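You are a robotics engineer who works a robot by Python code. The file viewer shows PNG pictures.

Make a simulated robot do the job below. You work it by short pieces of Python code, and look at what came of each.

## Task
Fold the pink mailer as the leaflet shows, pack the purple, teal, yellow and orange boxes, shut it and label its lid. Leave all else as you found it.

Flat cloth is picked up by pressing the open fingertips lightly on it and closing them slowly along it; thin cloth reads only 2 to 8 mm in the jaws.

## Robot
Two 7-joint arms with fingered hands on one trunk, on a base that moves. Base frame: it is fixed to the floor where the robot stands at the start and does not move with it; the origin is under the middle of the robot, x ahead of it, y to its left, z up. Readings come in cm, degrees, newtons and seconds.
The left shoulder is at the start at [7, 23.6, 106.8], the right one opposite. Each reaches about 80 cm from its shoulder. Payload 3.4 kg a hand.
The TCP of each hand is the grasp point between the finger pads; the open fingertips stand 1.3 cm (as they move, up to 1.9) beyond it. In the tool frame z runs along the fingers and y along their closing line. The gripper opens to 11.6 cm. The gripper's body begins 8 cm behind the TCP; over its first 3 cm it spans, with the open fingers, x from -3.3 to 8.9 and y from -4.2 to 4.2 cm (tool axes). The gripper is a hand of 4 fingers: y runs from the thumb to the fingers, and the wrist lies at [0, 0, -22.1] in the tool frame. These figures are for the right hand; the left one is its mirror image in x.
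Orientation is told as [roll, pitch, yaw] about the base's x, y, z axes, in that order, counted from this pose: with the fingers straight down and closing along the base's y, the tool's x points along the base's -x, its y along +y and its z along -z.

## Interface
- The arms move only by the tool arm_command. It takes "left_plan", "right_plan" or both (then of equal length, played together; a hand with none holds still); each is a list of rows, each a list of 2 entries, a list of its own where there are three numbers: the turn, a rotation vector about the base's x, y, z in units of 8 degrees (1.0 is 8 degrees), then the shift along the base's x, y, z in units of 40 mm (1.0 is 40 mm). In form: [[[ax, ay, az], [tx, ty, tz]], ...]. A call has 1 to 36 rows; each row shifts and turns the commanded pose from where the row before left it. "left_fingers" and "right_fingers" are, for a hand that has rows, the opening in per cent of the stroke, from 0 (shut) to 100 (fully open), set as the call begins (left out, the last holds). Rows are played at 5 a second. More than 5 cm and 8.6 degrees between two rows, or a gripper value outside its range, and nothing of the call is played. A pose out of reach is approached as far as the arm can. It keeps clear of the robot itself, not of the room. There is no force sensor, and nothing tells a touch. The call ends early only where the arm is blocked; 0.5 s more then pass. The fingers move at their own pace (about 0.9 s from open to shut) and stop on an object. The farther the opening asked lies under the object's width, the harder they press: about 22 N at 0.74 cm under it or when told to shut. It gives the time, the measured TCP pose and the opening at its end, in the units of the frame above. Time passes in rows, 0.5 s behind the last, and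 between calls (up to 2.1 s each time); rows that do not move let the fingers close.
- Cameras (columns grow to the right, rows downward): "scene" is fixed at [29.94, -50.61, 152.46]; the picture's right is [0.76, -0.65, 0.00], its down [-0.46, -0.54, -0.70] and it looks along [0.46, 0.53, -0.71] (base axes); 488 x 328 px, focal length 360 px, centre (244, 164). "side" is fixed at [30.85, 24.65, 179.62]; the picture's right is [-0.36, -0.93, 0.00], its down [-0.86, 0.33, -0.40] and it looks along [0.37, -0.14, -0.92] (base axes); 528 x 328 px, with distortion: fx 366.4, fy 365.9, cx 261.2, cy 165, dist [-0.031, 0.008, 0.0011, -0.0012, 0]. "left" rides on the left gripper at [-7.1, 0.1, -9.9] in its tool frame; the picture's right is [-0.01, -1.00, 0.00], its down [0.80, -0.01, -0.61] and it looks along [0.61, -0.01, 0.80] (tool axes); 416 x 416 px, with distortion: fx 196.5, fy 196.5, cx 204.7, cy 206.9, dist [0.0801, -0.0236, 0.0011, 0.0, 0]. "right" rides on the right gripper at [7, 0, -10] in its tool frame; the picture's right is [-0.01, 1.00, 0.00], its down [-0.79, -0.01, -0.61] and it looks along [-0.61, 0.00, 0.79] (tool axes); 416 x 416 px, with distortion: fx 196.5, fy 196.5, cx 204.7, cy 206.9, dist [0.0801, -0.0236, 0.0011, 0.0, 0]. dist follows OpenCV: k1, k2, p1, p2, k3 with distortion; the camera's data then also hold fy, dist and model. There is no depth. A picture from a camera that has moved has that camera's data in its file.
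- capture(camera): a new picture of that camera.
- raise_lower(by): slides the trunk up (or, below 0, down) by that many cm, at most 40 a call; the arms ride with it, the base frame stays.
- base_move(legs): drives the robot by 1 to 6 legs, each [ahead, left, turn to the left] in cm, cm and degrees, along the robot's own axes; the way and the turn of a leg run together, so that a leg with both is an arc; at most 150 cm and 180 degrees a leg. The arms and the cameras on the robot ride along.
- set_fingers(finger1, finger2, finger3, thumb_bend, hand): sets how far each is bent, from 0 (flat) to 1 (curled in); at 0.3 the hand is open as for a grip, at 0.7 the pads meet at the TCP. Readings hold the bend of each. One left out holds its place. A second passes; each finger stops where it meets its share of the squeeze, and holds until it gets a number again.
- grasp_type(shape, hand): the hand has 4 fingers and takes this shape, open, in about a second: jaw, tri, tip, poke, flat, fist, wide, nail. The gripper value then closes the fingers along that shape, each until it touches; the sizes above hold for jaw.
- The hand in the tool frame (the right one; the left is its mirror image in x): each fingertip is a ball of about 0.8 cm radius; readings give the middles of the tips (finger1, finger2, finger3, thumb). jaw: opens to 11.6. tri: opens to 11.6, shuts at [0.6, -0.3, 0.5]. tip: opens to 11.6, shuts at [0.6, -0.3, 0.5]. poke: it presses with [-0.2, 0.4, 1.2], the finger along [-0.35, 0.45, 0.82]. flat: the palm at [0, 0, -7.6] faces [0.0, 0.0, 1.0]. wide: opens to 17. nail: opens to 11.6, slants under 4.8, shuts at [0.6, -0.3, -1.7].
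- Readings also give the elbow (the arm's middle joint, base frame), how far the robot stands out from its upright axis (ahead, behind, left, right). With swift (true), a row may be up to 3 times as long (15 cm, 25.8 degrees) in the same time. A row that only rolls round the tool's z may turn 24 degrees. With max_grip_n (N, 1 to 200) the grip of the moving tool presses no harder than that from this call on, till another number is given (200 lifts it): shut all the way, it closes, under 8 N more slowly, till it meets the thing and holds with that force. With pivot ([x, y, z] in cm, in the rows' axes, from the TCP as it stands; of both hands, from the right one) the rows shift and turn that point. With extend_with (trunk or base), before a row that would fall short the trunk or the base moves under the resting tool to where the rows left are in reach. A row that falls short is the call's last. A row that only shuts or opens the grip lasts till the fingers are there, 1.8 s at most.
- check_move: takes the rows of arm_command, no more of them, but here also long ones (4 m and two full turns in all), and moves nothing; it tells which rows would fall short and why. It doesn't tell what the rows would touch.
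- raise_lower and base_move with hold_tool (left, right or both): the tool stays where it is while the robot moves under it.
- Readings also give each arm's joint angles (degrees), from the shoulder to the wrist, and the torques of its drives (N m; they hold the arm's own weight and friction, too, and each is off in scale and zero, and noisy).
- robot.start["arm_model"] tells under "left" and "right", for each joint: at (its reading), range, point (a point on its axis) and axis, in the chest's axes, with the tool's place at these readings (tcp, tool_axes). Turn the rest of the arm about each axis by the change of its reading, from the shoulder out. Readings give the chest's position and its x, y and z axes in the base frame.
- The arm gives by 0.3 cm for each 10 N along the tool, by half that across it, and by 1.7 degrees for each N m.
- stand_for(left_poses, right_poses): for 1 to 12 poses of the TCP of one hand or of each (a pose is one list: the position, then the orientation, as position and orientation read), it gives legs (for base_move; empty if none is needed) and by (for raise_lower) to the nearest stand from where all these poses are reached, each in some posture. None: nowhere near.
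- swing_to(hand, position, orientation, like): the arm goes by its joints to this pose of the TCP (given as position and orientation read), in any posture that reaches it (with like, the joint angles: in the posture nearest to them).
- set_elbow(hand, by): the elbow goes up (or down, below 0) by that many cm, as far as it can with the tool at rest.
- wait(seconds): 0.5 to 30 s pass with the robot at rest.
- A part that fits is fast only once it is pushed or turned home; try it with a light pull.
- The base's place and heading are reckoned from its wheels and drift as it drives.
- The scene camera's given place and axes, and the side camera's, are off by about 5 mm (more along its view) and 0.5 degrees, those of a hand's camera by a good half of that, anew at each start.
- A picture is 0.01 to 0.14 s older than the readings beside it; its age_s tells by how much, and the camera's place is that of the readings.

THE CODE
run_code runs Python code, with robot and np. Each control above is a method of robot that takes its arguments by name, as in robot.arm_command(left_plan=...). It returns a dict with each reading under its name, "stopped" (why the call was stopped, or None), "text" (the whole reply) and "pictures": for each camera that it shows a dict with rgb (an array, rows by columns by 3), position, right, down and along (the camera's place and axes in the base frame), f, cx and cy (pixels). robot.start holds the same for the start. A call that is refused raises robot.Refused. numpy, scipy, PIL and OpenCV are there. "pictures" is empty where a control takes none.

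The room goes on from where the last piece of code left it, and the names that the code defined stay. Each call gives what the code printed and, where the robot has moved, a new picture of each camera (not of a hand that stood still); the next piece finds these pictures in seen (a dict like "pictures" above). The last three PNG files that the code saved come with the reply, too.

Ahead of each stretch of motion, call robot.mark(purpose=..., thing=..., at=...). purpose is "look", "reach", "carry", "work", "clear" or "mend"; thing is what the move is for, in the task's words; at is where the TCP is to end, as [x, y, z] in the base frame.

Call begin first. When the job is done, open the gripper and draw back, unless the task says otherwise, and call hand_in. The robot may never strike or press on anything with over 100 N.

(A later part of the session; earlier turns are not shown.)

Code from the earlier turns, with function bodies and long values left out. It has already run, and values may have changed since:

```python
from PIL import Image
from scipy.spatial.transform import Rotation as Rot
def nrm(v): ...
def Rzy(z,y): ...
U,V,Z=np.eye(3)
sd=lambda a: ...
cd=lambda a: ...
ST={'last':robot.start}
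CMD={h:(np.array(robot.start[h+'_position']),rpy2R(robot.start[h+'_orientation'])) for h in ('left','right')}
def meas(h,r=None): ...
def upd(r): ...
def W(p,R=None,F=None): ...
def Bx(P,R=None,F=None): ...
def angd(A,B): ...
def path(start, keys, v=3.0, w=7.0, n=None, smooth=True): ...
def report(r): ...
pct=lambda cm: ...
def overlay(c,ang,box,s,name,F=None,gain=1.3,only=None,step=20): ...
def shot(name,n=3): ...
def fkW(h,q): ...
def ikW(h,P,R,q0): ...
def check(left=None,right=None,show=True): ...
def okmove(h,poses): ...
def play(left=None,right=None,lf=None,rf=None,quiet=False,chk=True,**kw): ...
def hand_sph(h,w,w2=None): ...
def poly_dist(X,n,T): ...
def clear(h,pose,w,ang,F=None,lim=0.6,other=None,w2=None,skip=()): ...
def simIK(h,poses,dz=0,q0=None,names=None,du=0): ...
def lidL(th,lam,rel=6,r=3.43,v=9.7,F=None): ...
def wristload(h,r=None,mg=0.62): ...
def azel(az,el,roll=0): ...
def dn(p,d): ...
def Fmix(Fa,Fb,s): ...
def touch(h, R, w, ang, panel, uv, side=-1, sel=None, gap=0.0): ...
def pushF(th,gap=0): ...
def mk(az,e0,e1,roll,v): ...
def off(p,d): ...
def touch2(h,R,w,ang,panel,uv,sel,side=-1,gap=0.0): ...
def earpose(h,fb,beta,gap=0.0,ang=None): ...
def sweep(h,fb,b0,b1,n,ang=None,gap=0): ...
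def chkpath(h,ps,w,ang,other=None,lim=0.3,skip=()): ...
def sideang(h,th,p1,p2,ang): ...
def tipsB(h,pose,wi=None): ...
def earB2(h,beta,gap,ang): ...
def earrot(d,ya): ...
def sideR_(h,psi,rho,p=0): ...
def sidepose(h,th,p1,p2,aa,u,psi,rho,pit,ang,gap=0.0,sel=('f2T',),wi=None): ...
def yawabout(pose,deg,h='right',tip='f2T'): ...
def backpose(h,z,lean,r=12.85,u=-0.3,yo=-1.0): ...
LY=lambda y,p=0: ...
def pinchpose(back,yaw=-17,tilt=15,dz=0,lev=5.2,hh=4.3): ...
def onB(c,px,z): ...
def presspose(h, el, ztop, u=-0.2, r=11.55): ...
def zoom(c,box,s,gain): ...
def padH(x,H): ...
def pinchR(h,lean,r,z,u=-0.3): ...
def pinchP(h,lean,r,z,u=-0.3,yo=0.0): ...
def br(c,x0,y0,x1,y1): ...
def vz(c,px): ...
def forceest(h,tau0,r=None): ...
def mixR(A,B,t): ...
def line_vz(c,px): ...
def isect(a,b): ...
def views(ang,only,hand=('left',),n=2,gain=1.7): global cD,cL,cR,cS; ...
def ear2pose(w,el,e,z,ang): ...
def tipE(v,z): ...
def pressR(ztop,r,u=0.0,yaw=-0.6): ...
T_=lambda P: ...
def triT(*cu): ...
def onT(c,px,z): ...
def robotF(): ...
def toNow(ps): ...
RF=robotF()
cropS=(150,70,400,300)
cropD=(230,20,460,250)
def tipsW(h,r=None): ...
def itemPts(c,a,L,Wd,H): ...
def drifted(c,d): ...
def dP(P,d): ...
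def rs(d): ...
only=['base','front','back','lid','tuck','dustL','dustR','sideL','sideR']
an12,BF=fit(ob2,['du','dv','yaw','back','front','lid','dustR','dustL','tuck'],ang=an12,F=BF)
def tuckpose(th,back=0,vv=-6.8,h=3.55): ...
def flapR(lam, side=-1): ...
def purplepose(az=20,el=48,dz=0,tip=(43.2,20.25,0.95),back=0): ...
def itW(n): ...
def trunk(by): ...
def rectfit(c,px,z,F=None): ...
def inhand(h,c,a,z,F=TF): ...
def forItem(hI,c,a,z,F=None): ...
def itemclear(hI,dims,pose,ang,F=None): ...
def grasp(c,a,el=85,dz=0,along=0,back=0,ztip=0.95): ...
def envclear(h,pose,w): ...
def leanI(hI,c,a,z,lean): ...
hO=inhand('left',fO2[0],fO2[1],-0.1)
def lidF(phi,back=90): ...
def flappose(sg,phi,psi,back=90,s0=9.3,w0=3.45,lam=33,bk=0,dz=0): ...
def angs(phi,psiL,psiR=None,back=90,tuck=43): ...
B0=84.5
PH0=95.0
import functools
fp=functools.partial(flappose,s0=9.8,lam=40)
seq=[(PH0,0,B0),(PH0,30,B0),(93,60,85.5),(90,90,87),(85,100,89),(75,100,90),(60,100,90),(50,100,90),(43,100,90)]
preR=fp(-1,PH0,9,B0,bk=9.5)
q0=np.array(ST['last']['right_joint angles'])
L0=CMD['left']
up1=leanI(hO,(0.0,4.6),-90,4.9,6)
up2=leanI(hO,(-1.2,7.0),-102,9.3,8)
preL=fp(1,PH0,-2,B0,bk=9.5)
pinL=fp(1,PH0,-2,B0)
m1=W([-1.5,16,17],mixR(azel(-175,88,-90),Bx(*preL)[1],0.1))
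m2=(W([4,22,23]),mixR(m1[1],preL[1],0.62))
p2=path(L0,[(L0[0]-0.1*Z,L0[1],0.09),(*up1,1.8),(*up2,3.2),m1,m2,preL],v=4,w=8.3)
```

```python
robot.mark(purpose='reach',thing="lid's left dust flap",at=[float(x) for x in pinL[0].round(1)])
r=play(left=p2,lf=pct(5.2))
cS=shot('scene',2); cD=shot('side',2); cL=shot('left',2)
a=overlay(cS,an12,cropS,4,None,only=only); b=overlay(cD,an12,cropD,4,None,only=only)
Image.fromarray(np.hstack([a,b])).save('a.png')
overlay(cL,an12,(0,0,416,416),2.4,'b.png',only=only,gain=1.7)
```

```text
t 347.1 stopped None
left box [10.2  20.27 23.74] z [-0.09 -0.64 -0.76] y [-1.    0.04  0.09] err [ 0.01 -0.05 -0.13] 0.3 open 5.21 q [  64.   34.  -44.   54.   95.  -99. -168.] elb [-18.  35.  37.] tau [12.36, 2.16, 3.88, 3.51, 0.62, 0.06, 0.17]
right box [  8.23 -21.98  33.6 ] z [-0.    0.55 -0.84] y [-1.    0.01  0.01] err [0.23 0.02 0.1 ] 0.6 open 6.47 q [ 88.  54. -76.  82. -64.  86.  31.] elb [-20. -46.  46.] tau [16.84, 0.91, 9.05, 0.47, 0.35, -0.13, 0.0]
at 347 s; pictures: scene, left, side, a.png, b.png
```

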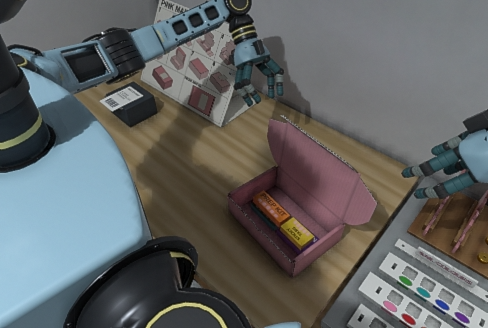

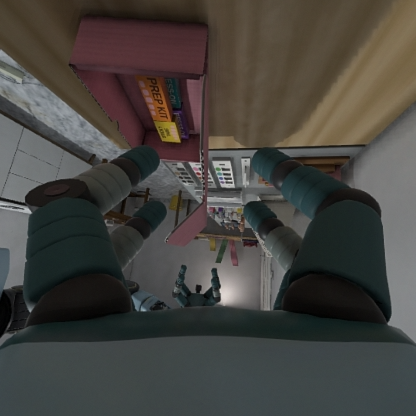

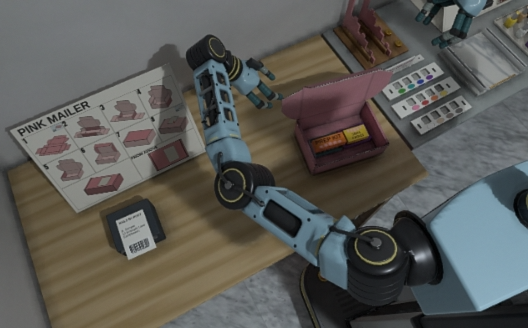

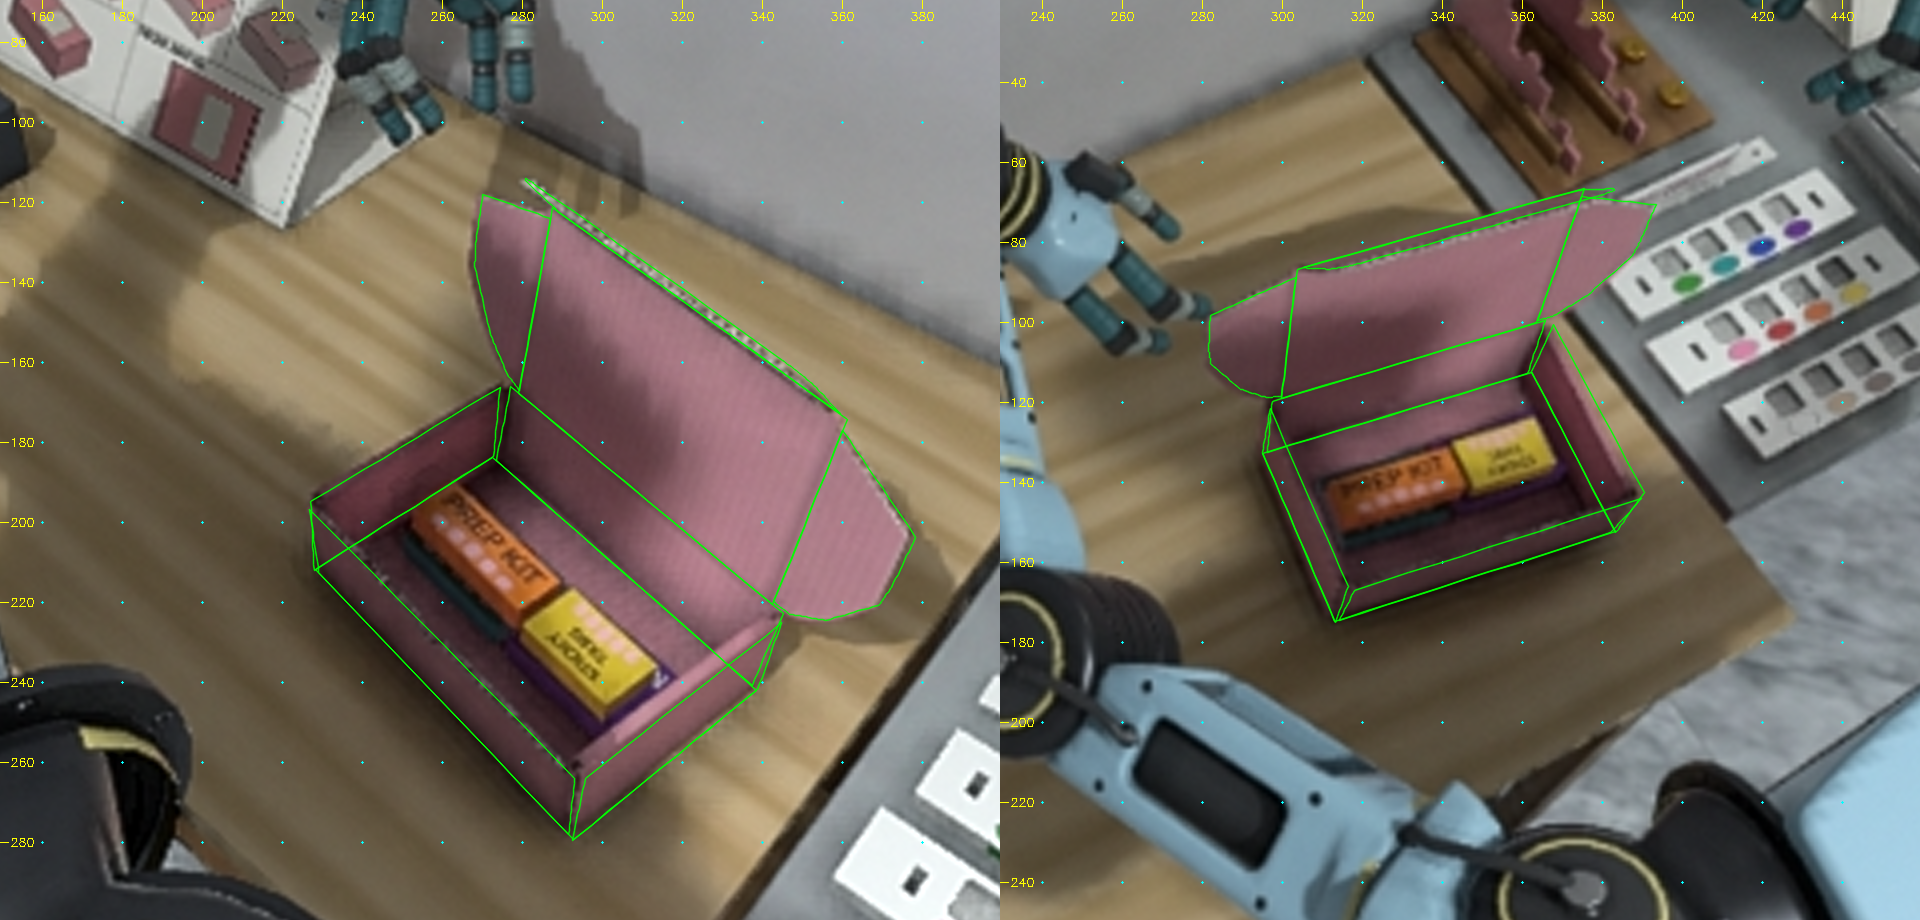

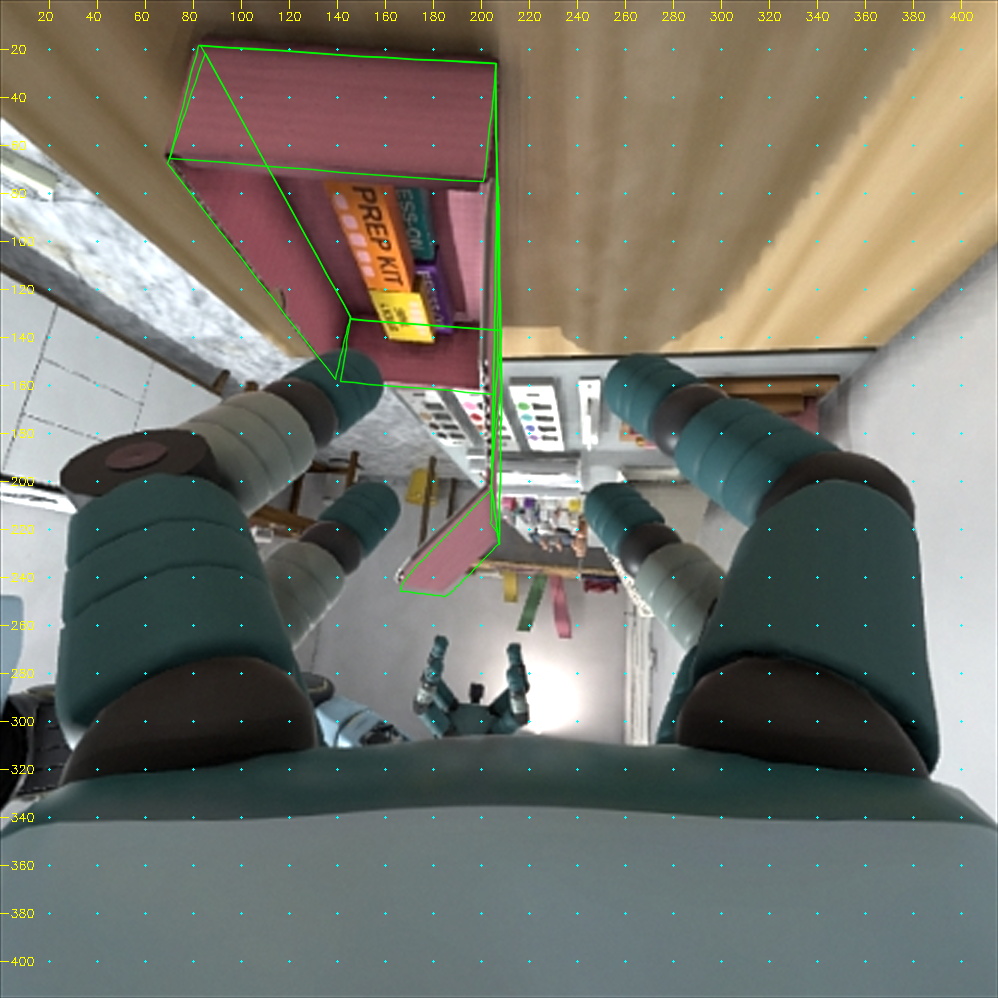

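```python
def R2rpy(R): return Rot.from_matrix(R@np.diag([-1,1,-1.]).T).as_euler('xyz',degrees=True)
print(R2rpy(meas('right')[1]),ST['last']['right_orientation'])
tgt=fp(-1,PH0,9,B0,bk=14); q1,e,pts=ikW('right',*tgt,np.array([60,50,-52,83,102,-81,-143.])); print(q1.round(0),e,Bx(tgt[0]))
robot.mark(purpose='reach',thing="lid's right dust flap",at=[float(x) for x in fp(-1,PH0,9,B0)[0].round(1)])
try:
    r=robot.swing_to(hand='right',position=[float(x) for x in tgt[0]],orientation=[float(x) for x in R2rpy(tgt[1])],like=[float(x) for x in q1]); upd(r)
    print(r['stopped'],r['text'][:300]); CMD['right']=tgt; report(r)
except robot.Refused as e: print('refused',e)
```

```text
[  0.4 -33.2  87.3] [0.4, -33.2, 87.3]
[  60.   53.  -47.   82.  105.  -86. -144.] 5.939245190299768e-07 [  8.21 -23.06  27.5 ]
None clock: 350.8
left_position: [83.17, 2.27, 99.94]
left_orientation: [6.8, 39.9, 90.1]
left_opening: 5.21
left_shape: jaw
left_bend: [0.52, 0.52, 0.52, 0.52]
left_fingertips: [[-1.94, 3.36, 0.49], [1.87, 3.35, 0.41], [1.84, -3.39, 0.49], [-1.91, -3.42, 0.47]]
left_joint angles: [64.8, 33.9, -45.7, 53.
t 350.8 stopped None
left box [10.21 20.29 23.87] z [-0.09 -0.64 -0.76] y [-1.    0.04  0.09] err [ 0.03 -0.02 -0.  ] 0.3 open 5.21 q [  65.   34.  -46.   53.   96.  -98. -168.] elb [-19.  36.  38.] tau [12.69, 1.43, 3.63, 3.33, 0.72, 0.01, 0.18]
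right box [  8.14 -23.    27.35] z [ 0.03  0.64 -0.77] y [-0.98  0.15  0.09] err [-0.07  0.06 -0.16] 0.2 open 6.49 q [  58.   52.  -44.   83.  103.  -87. -144.] elb [-21. -46.  37.] tau [16.01, 5.35, 8.69, 1.73, 0.34, 0.25, 0.01]
at 351 s; pictures: scene, right, side
```

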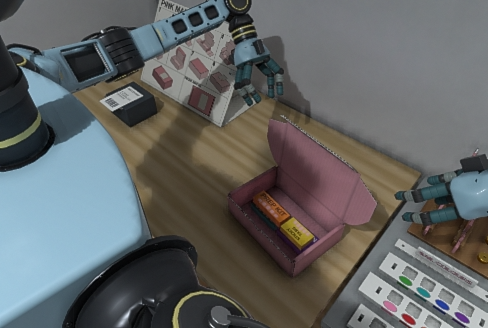

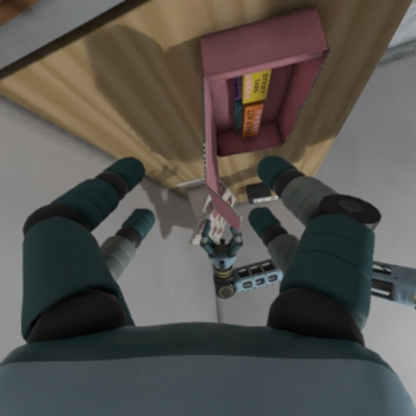

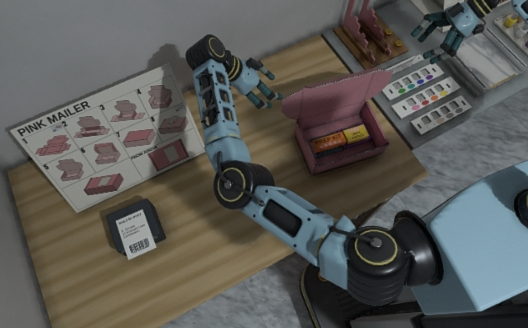

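```python
pinL=fp(1,PH0,-1,B0); pinR=fp(-1,PH0,8,B0)
dL=path(CMD['left'],[pinL],n=6); dR=path(CMD['right'],[pinR],n=6)
def foldseq(sg,p0):
    K=[(PH0,p0,B0),(PH0,35,B0),(93.5,65,85.5),(90,92,87),(84,100,89),(76,100,90),(43,100,90)]
    K=np.array(K,float); T=np.r_[0,np.cumsum([np.hypot(*(K[i+1]-K[i])[:2]) for i in range(len(K)-1)])]
    T0=np.r_[0,np.cumsum([35,30,27.3,10,8,33])]
    N=22; S=np.array([[np.interp(t,T0,K[:,j]) for j in range(3)] for t in np.linspace(0,T0[-1],N+1)[1:]])
    return S,[fp(sg,*s) for s in S]
SL,fL=foldseq(1,-1); SR,fR=foldseq(-1,8)
print(SL.round(0).tolist())
print(check(dL+fL,dR+fR))
chkpath('left',dL,3.6,an12,lim=0.8); chkpath('right',dR,3.6,an12,lim=0.8)
r=play(left=dL,right=dR,lf=pct(3.6),rf=pct(3.6))
cL=shot('left',2); cR=shot('right',2)
a=overlay(cL,an12,(110,20,300,330),3.6,None,only=only,gain=1.7); b=overlay(cR,an12,(110,20,300,330),3.6,None,only=only,gain=1.7)
Image.fromarray(np.hstack([a,b])).save('a.png')
```

```text
[[95.0, 6.0, 84.0], [95.0, 12.0, 84.0], [95.0, 19.0, 84.0], [95.0, 26.0, 84.0], [95.0, 32.0, 84.0], [95.0, 39.0, 85.0], [94.0, 46.0, 85.0], [94.0, 52.0, 85.0], [94.0, 59.0, 85.0], [93.0, 65.0, 86.0], [93.0, 72.0, 86.0], [92.0, 78.0, 86.0], [91.0, 84.0, 87.0], [90.0, 91.0, 87.0], [87.0, 96.0, 88.0], [82.0, 100.0, 89.0], [76.0, 100.0, 90.0], [69.0, 100.0, 90.0], [63.0, 100.0, 90.0], [56.0, 100.0, 90.0], [50.0, 100.0, 90.0], [43.0, 100.0, 90.0]]
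every row is in reach
True
t 352.8 stopped None
left box [ 9.46 14.31 16.83] z [-0.09 -0.64 -0.76] y [-1.    0.03  0.09] err [0.18 0.11 0.18] 0.7 open 3.5 q [  56.   30.  -47.   58.   93.  -88. -165.] elb [-19.  33.  34.] tau [12.6, 1.06, 3.76, 3.75, 0.68, 0.09, 0.08]
right box [  8.77 -14.25  16.72] z [ 0.02  0.64 -0.77] y [-0.99  0.14  0.09] err [ 0.03 -0.07  0.03] 0.3 open 3.54 q [  50.   40.  -50.   79.   93.  -74. -144.] elb [-20. -41.  33.] tau [17.25, 4.22, 7.95, 2.4, 0.38, 0.25, 0.01]
at 353 s; pictures: scene, right, left, side, a.png
```

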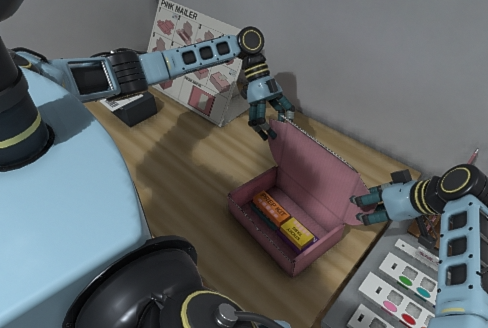

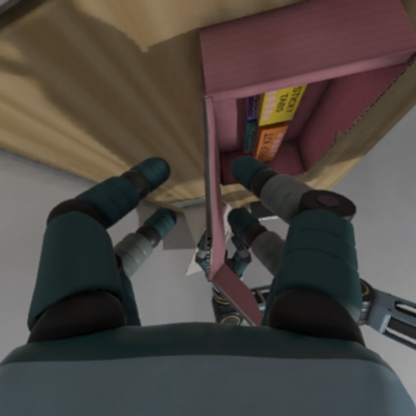

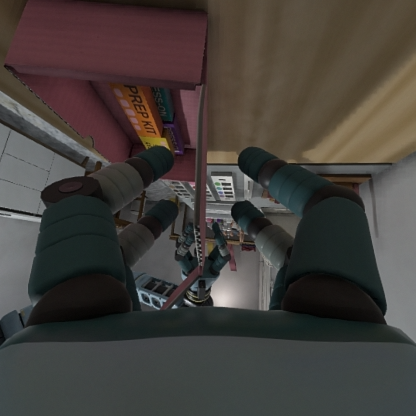

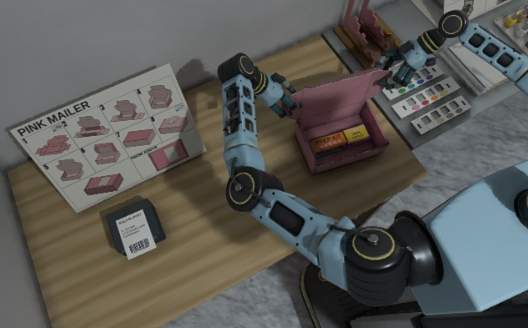

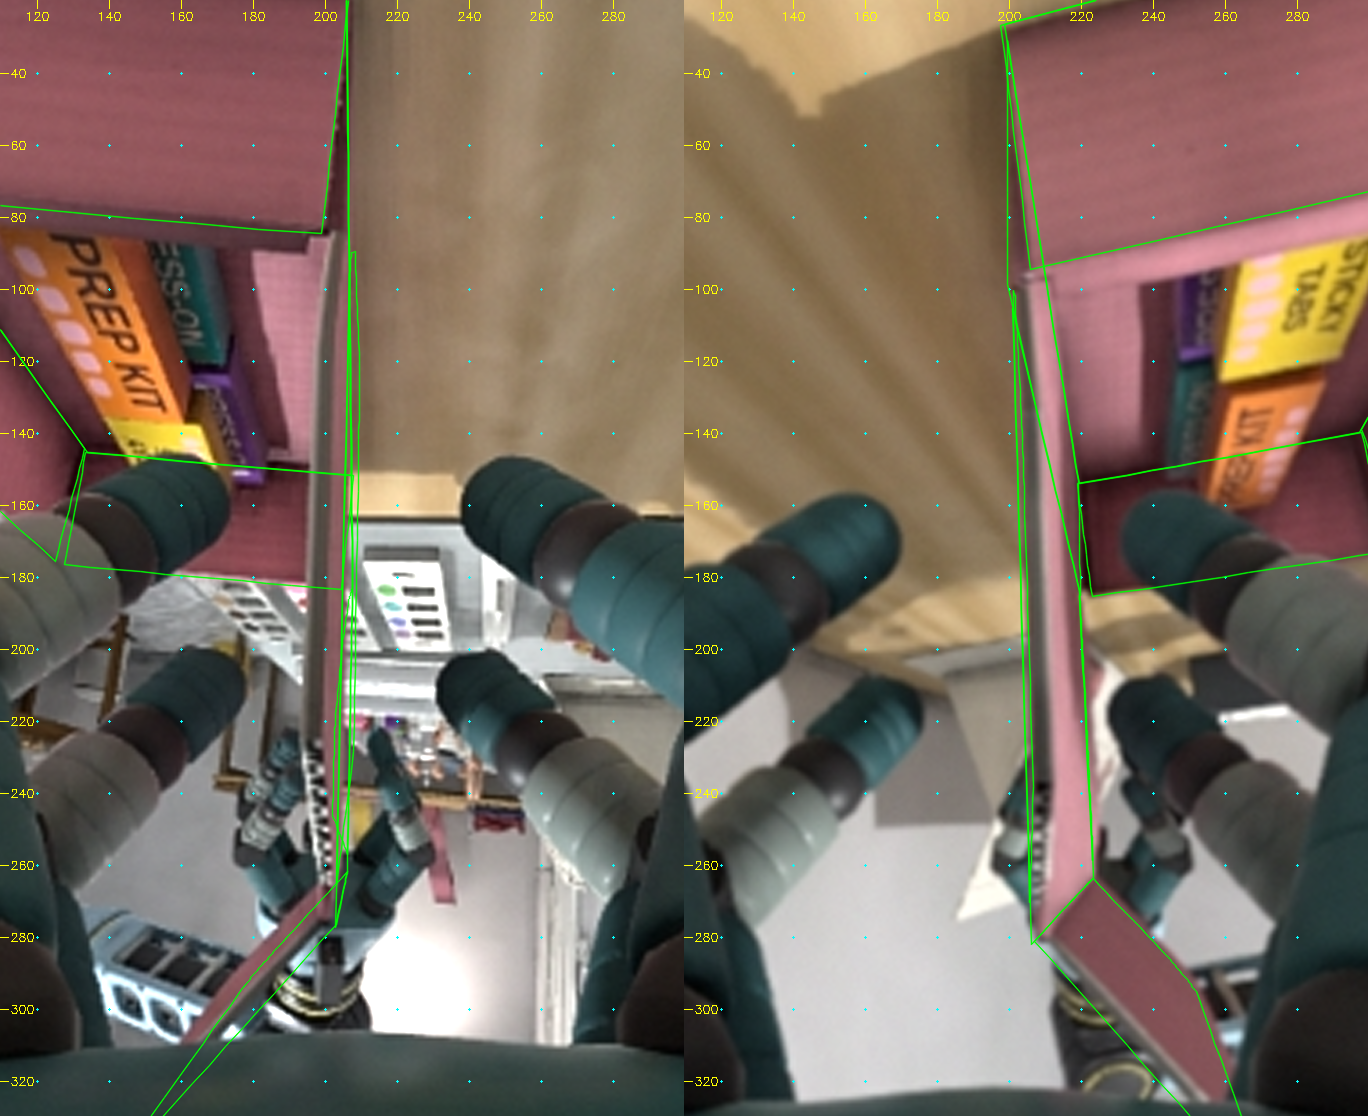

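```python
robot.mark(purpose='work',thing="lid's dust flaps",at=[float(x) for x in fL[15][0].round(1)])
r=play(left=[CMD['left']]*3+fL[:16],right=[CMD['right']]*3+fR[:16],lf=0,rf=0,max_grip_n=200)
print(r['left_fingertips'],r['right_fingertips'])
an=angs(82,97,back=89)
def look4(an,only=only):
    global cS,cD,cL,cR
    cS=shot('scene',2); cD=shot('side',2); cL=shot('left',2); cR=shot('right',2)
    a=overlay(cS,an,cropS,4,None,only=only); b=overlay(cD,an,cropD,4,None,only=only)
    Image.fromarray(np.hstack([a,b])).save('a.png')
    a=overlay(cL,an,(0,0,416,416),2.2,None,only=only,gain=1.8); b=overlay(cR,an,(0,0,416,416),2.2,None,only=only,gain=1.8)
    Image.fromarray(np.hstack([a,b])).save('b.png')
look4(an)
```

```text
t 359.3 stopped None
left box [ 3.02 10.29 16.27] z [ 0.73  0.11 -0.68] y [ 0.17 -0.99  0.02] err [-0.05  0.13  0.11] 0.5 open 0.01 q [ 30.  32. -59. 121.  -1. -89. -20.] elb [-27.  34.  26.] tau [7.65, -1.03, 2.74, 3.77, -0.36, 0.15, 0.2]
right box [ 2.88 -9.98 16.14] z [ 0.73 -0.11 -0.67] y [0.17 0.98 0.02] err [-0.19  0.18 -0.02] 0.1 open 0.01 q [ 36.  29. -66. 119.  -3. -96. -12.] elb [-23. -36.  26.] tau [10.39, 0.14, 5.05, 2.53, -0.06, 0.08, 0.02]
[[-1.94, 0.69, 0.45], [1.96, 0.61, 0.49], [1.88, -0.72, 0.43], [-1.84, -0.6, 0.51]] [[1.92, 0.65, 0.4], [-1.96, 0.89, 0.41], [-1.96, -0.6, 0.43], [1.79, -0.51, 0.42]]
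at 359 s; pictures: scene, right, left, side, a.png, b.png
```

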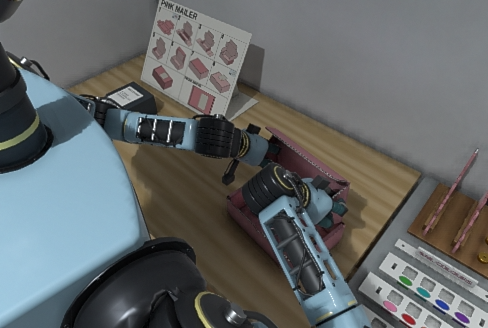

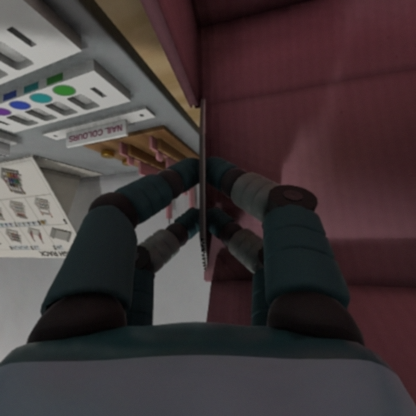

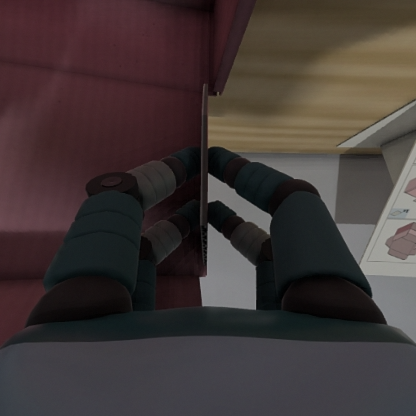

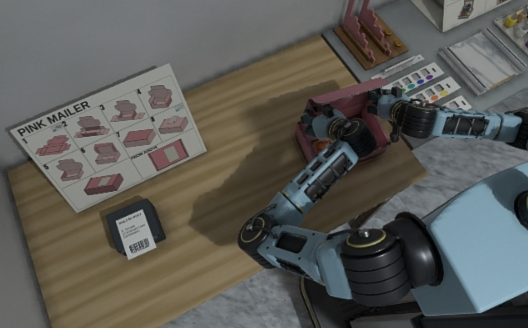

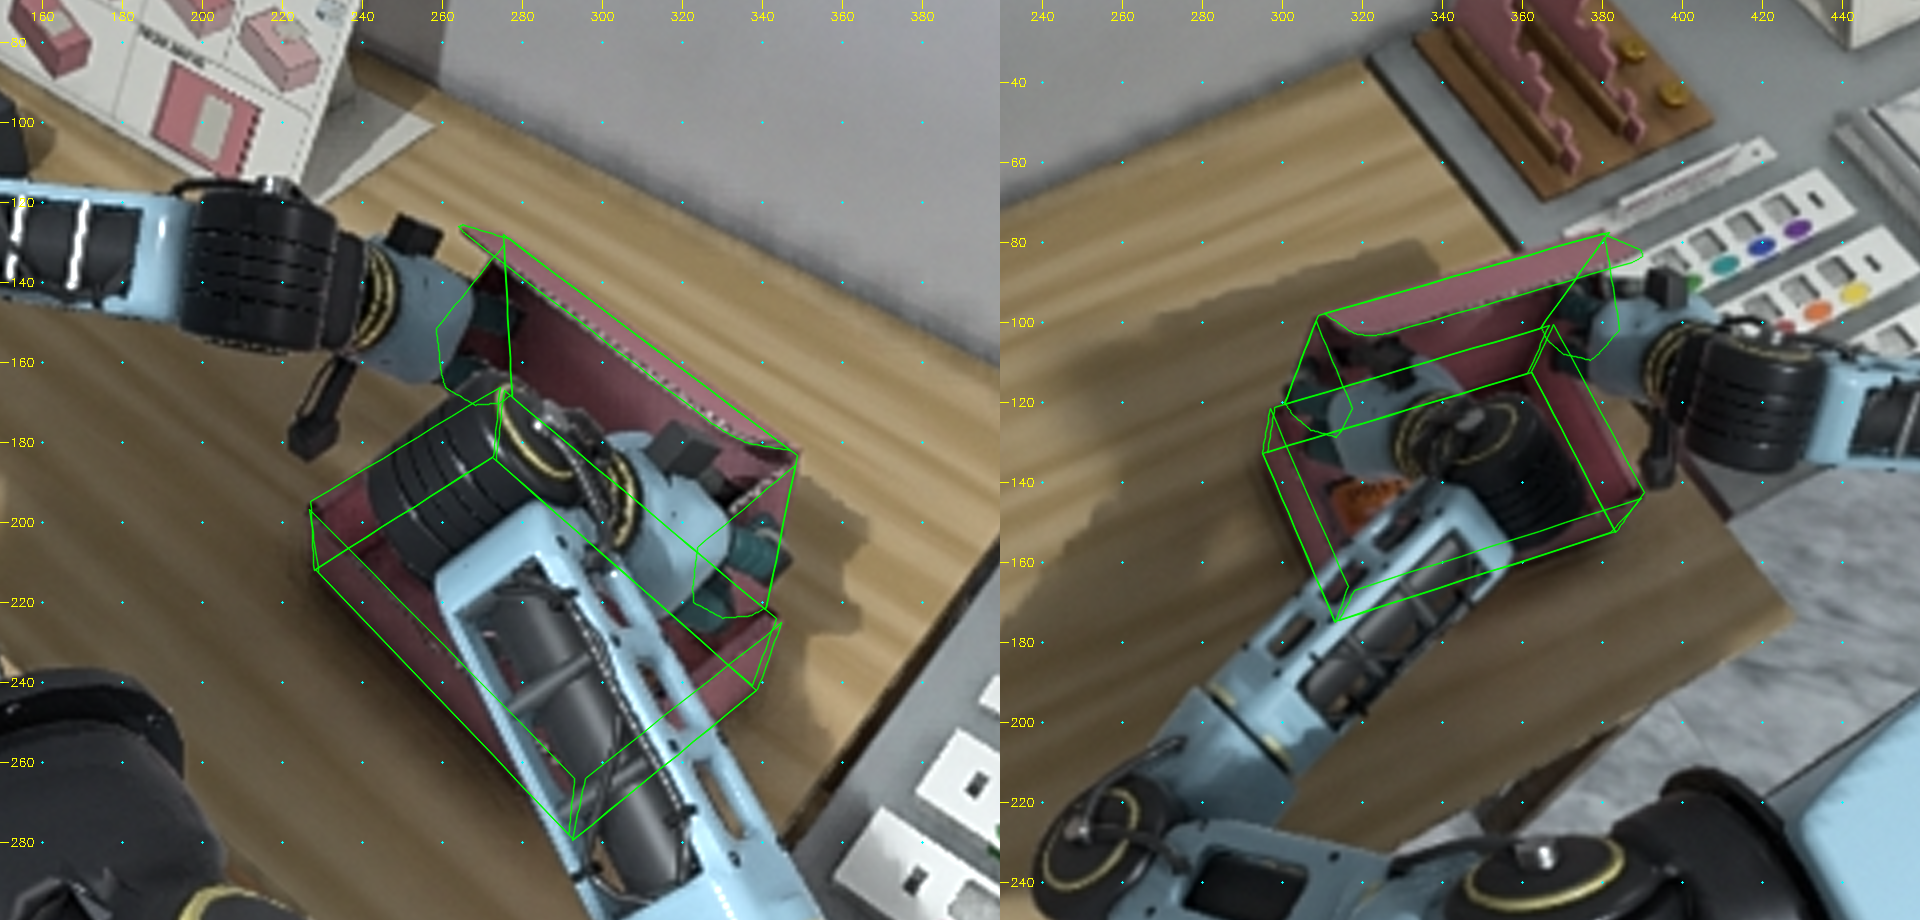

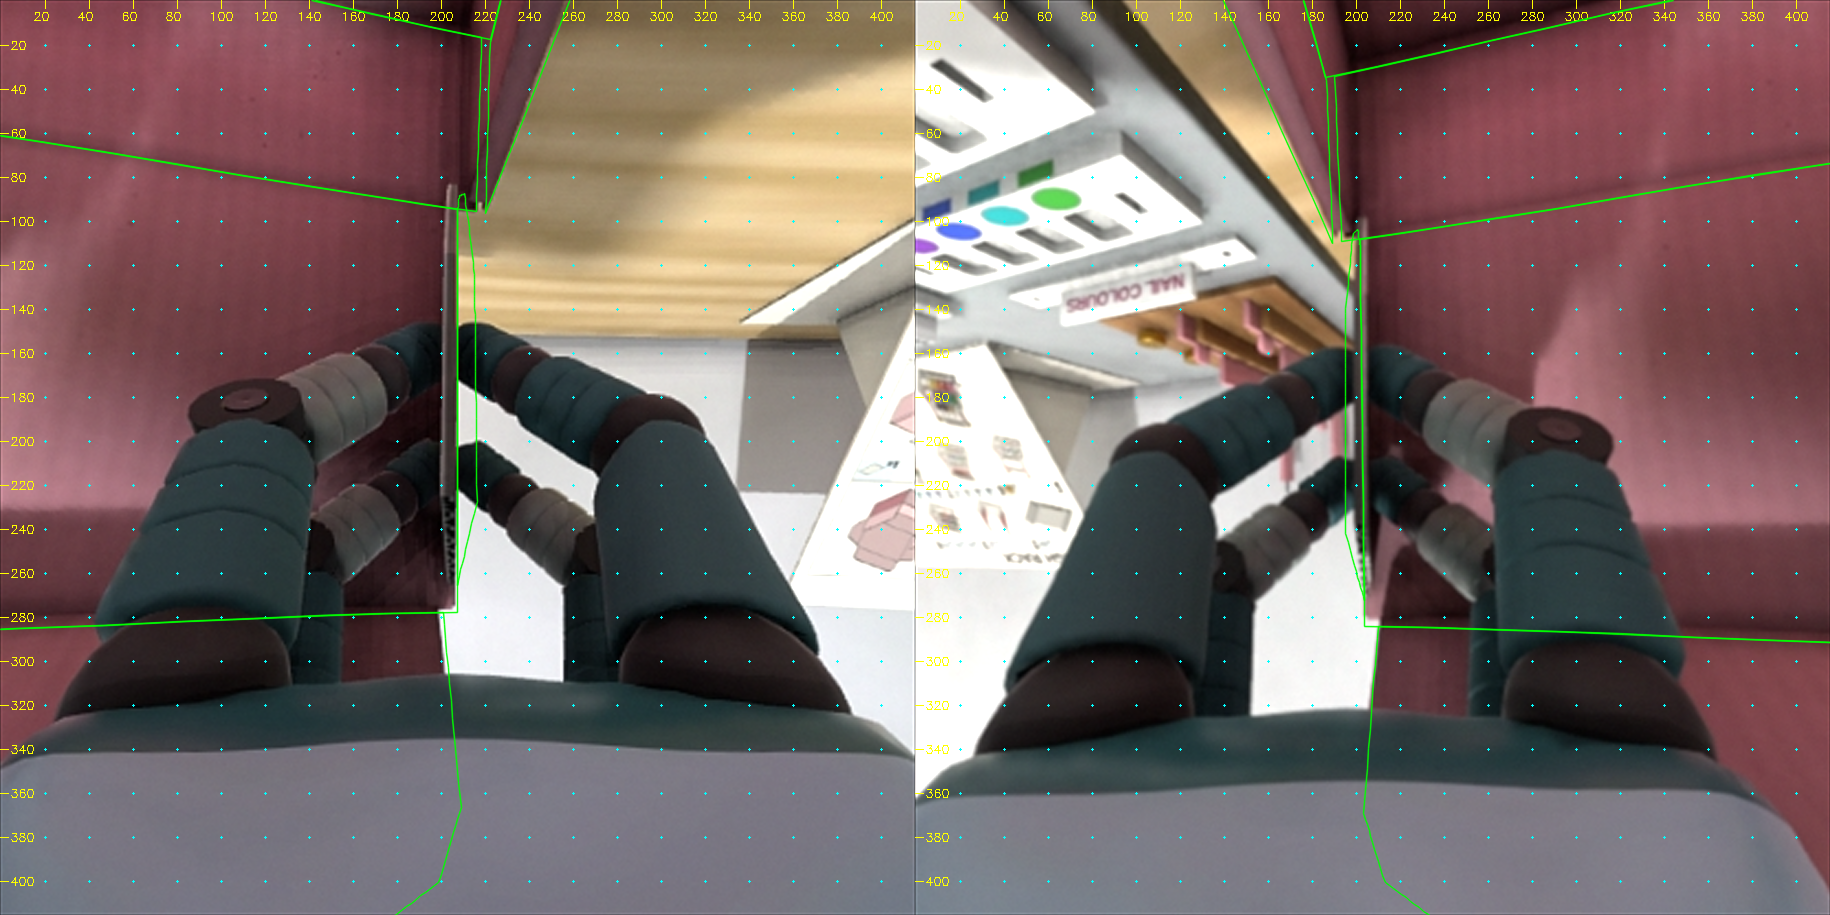

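```python
S=[(76,100),(69.5,99.5),(63,99),(56.5,98),(50,97),(44,96)]
gL=[fp(1,ph,ps,90,dz=-0.1) for ph,ps in S]; gR=[fp(-1,ph,ps,90,dz=-0.1) for ph,ps in S]
robot.mark(purpose='work',thing="mailer's lid",at=[float(x) for x in gL[-1][0].round(1)])
r=play(left=gL,right=gR)
print(r['left_fingertips'],r['right_fingertips'])
an=angs(44,96); look4(an)
```

```text
t 361.1 stopped None
left box [-1.7  10.32 11.35] z [ 1.    0.06 -0.07] y [ 0.07 -0.99  0.08] err [ 0.03 -0.07  0.19] 0.3 open 0.01 q [ 16.  38. -79. 108. -66. -75.  19.] elb [-34.  36.  24.] tau [2.62, 0.43, 0.42, 4.64, 0.22, 0.9, 0.09]
right box [ -1.87 -10.18  11.05] z [ 1.   -0.07 -0.07] y [0.07 0.99 0.08] err [-0.14  0.22 -0.11] 0.2 open 0.01 q [ 25.  31. -91. 104. -60. -88.  20.] elb [-27. -37.  24.] tau [8.38, -1.83, 4.29, 4.22, -0.99, 0.11, -0.03]
[[-1.94, 0.69, 0.45], [1.96, 0.61, 0.49], [1.88, -0.72, 0.43], [-1.84, -0.6, 0.51]] [[1.92, 0.65, 0.4], [-1.96, 0.89, 0.41], [-1.96, -0.6, 0.43], [1.96, -0.51, 0.43]]
at 361 s; pictures: scene, right, left, side, a.png, b.png
```

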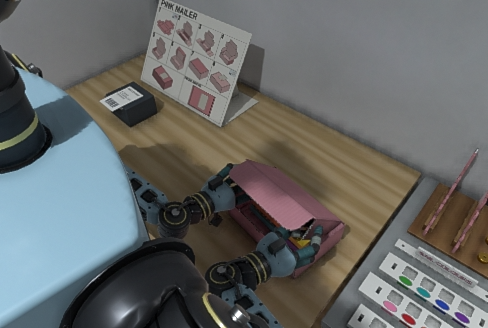

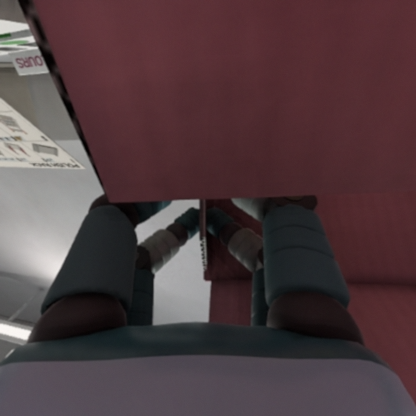

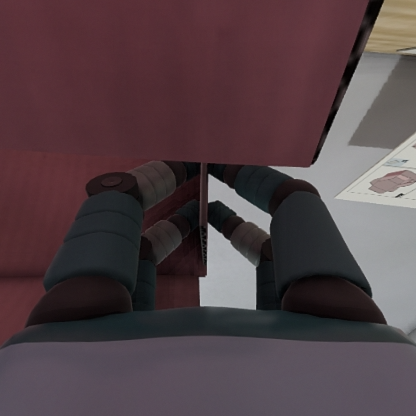

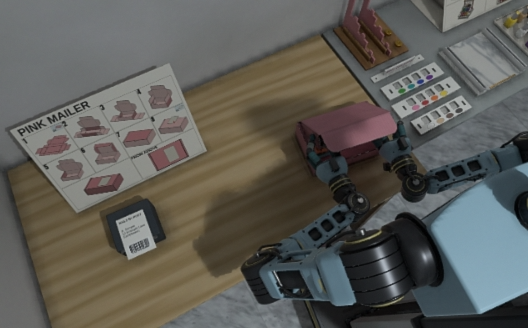

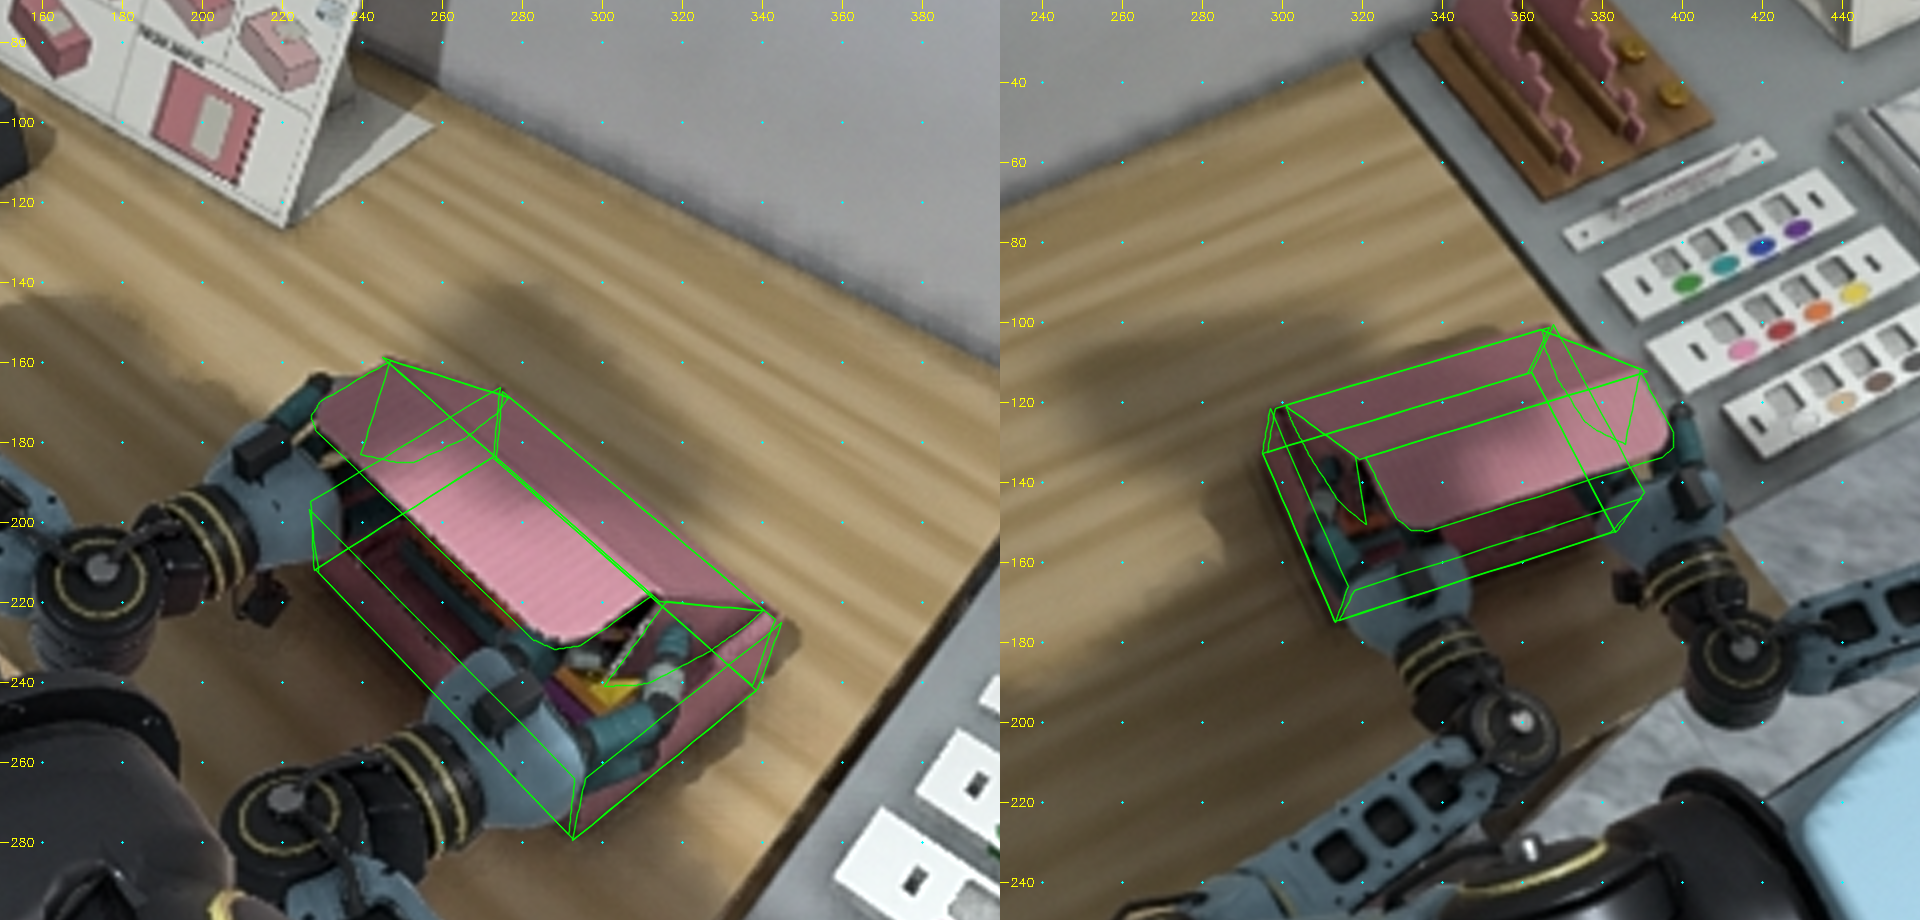

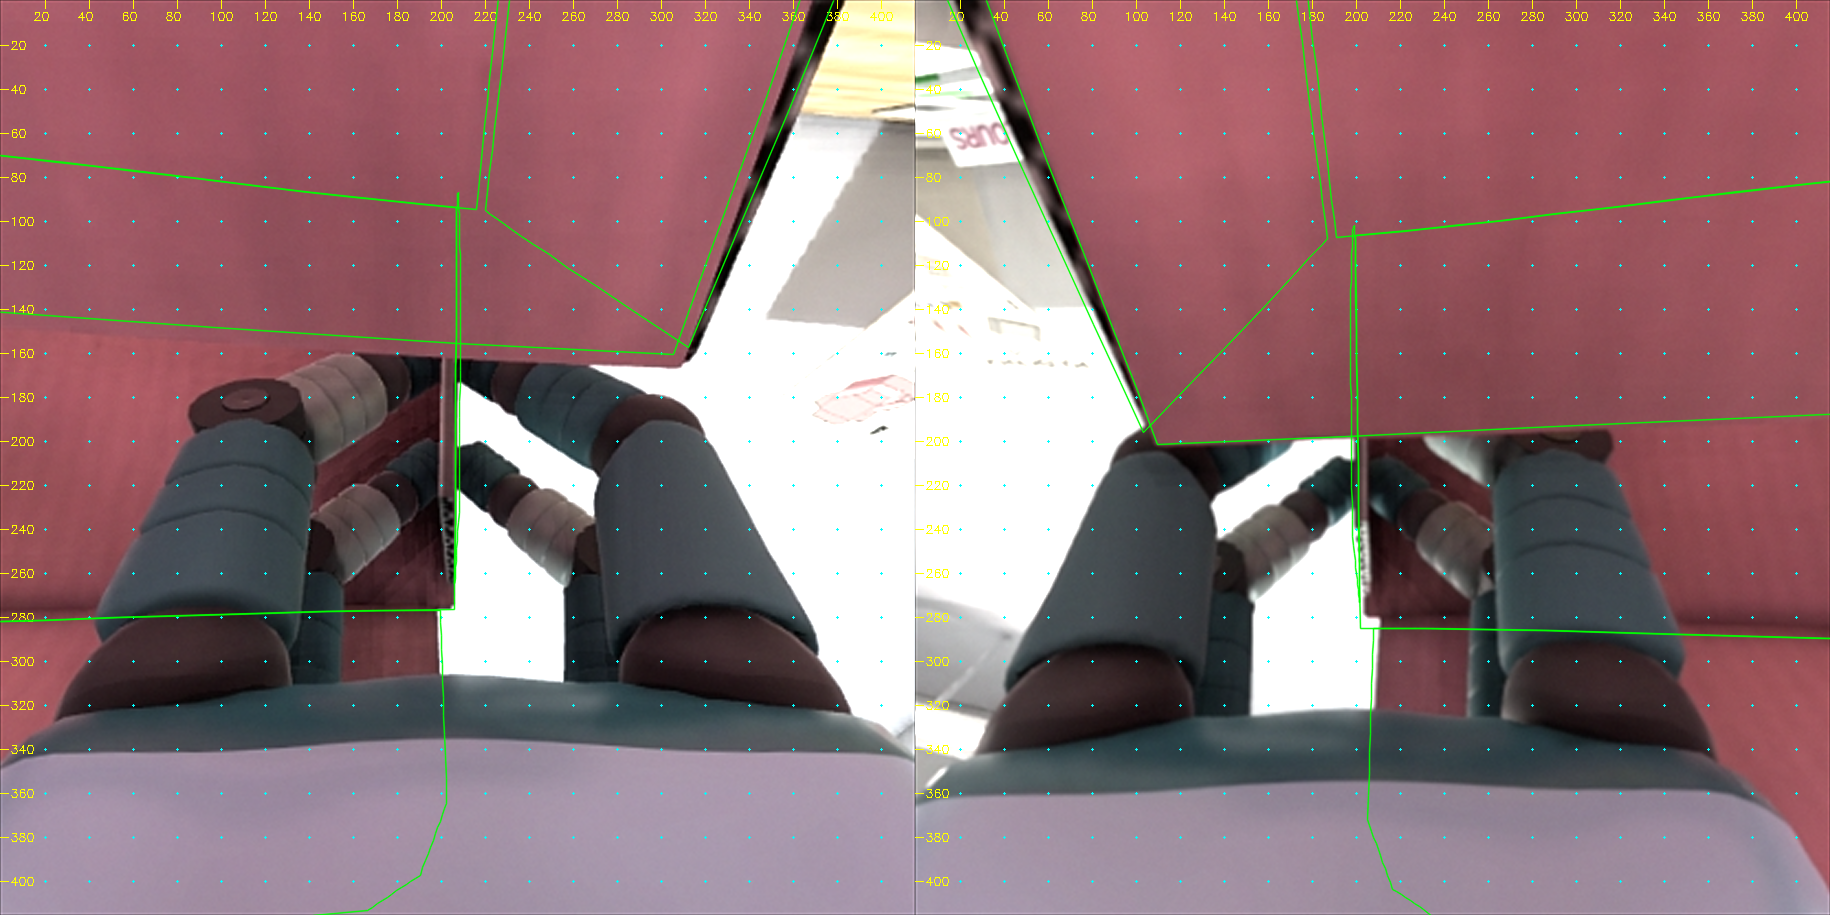

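```python
def claw(phi,th,d=4.0,D=6.2,v0=2.0,gapA=0.0,Hu=7.7,lift=0):
    H=np.array([Hu,0,6.92]); es=np.array([-cd(phi),0,sd(phi)]); en=np.array([-sd(phi),0,-cd(phi)]); C=H+15.09*es
    et=es*cd(th)+en*sd(th); eo=es*sd(th)-en*cd(th)
    B=C+d*et+0.91*eo; nB=(B-C)@en; dn=nB+0.91+gapA; ds=np.sqrt(D*D-dn*dn); A=B-dn*en-ds*es
    y=nrm(B-A); z=np.cross(-V,y); R=Rzy(z,y)
    return W((A+B)/2-0.45*z+v0*V+lift*Z,R),dict(a=round(float((C-A)@es),1),el=round(float(np.degrees(np.arctan2(-z[2],z[0])))),B=B.round(1),A=A.round(1),tip=(C+6.4*et).round(2))
for ph,th in((44,58),(41,70),(37,82),(33,94),(29,103),(24,104),(19,104)):
    p,i=claw(ph,th); print(ph,th,i,clear('right',p,4.6,angs(ph,92,tuck=th),lim=0.8,other=(CMD['left'],0.2) if ph==44 else None))
res=[]
L0=CMD['left']; aL=angs(44,92,tuck=58)
for az in(-55,-65,-75,-85,-95):
  for el in(30,45,60,75):
    for roll in(-180,-150,-120,-90,-60,-30,0,30,60,90,120,150):
      for vb in(3,6,9):
        for w in(0.3,3):
            R=azel(az,el,roll); S,N=hand_sph('left',w); X=S[:,:3]@R.T; tips=np.array([n[-1] in'Tdn' and n[:2] in('f1','f2','f3','th') for n in N])
            z0=1.2-(X[:,2]-S[:,3]).min(); z0=max(z0,2.5); X=X+[0,vb,z0]
            m=(X[:,1]-S[:,3]*0.5<11.9)&(X[:,2]<7.3)
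            if not m.any(): continue
            i=np.where(m)[0][(X[m,0]-S[m,3]).argmin()]
            if not tips[i] or X[i,1]>10 or X[i,2]>6: continue
            u0=7.81-(X[i,0]-S[i,3]); p=W([u0,vb,z0],R)
            c=clear('left',p,w,aL,lim=0.7,skip=('back','base','earBL'))
            if any(k!='table' and v[0][-1] not in 'Tdn' for k,v in c.items()): continue
            wr=p[0]-22.1*p[1][:,2]; ds=np.linalg.norm(Bx(wr,F=RF)-[7.3,23.6,45.8])
            if ds<55.5: res.append((round(angd(p[1],L0[1])),az,el,roll,vb,w,str(N[i]),(X[i]+[u0,0,0]).round(1).tolist(),round(u0,1),round(z0,1),round(ds,1)))
res.sort(); print(len(res))
for x in res[:40]: print(x)
```

```text
44 58 {'a': 2.0, 'el': 96, 'B': array([-7.3,  0. , 17.3]), 'A': array([-1.1,  0. , 16.7]), 'tip': array([-9.36,  0.  , 15.85])} {'lid': ('thT', -0.0), 'tuck': ('f2n', -0.1)}
41 70 {'a': 2.2, 'el': 86, 'B': array([-7.6,  0. , 15.7]), 'A': array([-1.4,  0. , 16.1]), 'tip': array([-9.29,  0.  , 13.72])} {'lid': ('thT', -0.0), 'tuck': ('f2n', -0.1)}
37 82 {'a': 2.5, 'el': 77, 'B': array([-7.8,  0. , 13.8]), 'A': array([-1.8,  0. , 15.2]), 'tip': array([-8.88,  0.  , 11.48])} {'lid': ('thT', -0.0), 'tuck': ('f1T', -0.0)}
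33 94 {'a': 3.1, 'el': 70, 'B': array([-7.7,  0. , 12.1]), 'A': array([-1.9,  0. , 14.2]), 'tip': array([-8.06,  0.  ,  9.54])} {'lid': ('f3T', -0.0), 'tuck': ('f2T', -0.0)}
29 103 {'a': 3.7, 'el': 65, 'B': array([-7.5,  0. , 10.6]), 'A': array([-1.9,  0. , 13.3]), 'tip': array([-7.26,  0.  ,  8.08])} {'lid': ('thT', -0.0), 'tuck': ('f1T', -0.0)}
24 104 {'a': 3.7, 'el': 60, 'B': array([-7.7,  0. ,  9.3]), 'A': array([-2.3,  0. , 12.4]), 'tip': array([-7.2 ,  0.  ,  6.75])} {'lid': ('f3T', -0.0), 'tuck': ('f1T', -0.0)}
19 104 {'a': 3.7, 'el': 55, 'B': array([-7.8,  0. ,  7.9]), 'A': array([-2.7,  0. , 11.5]), 'tip': array([-7.13,  0.  ,  5.46])} {'front': ('f1T', 0.2), 'lid': ('thT', -0.0), 'tuck': ('f2T', -0.0)}
0
at 361 s; pictures: none, as the robot has not moved
```

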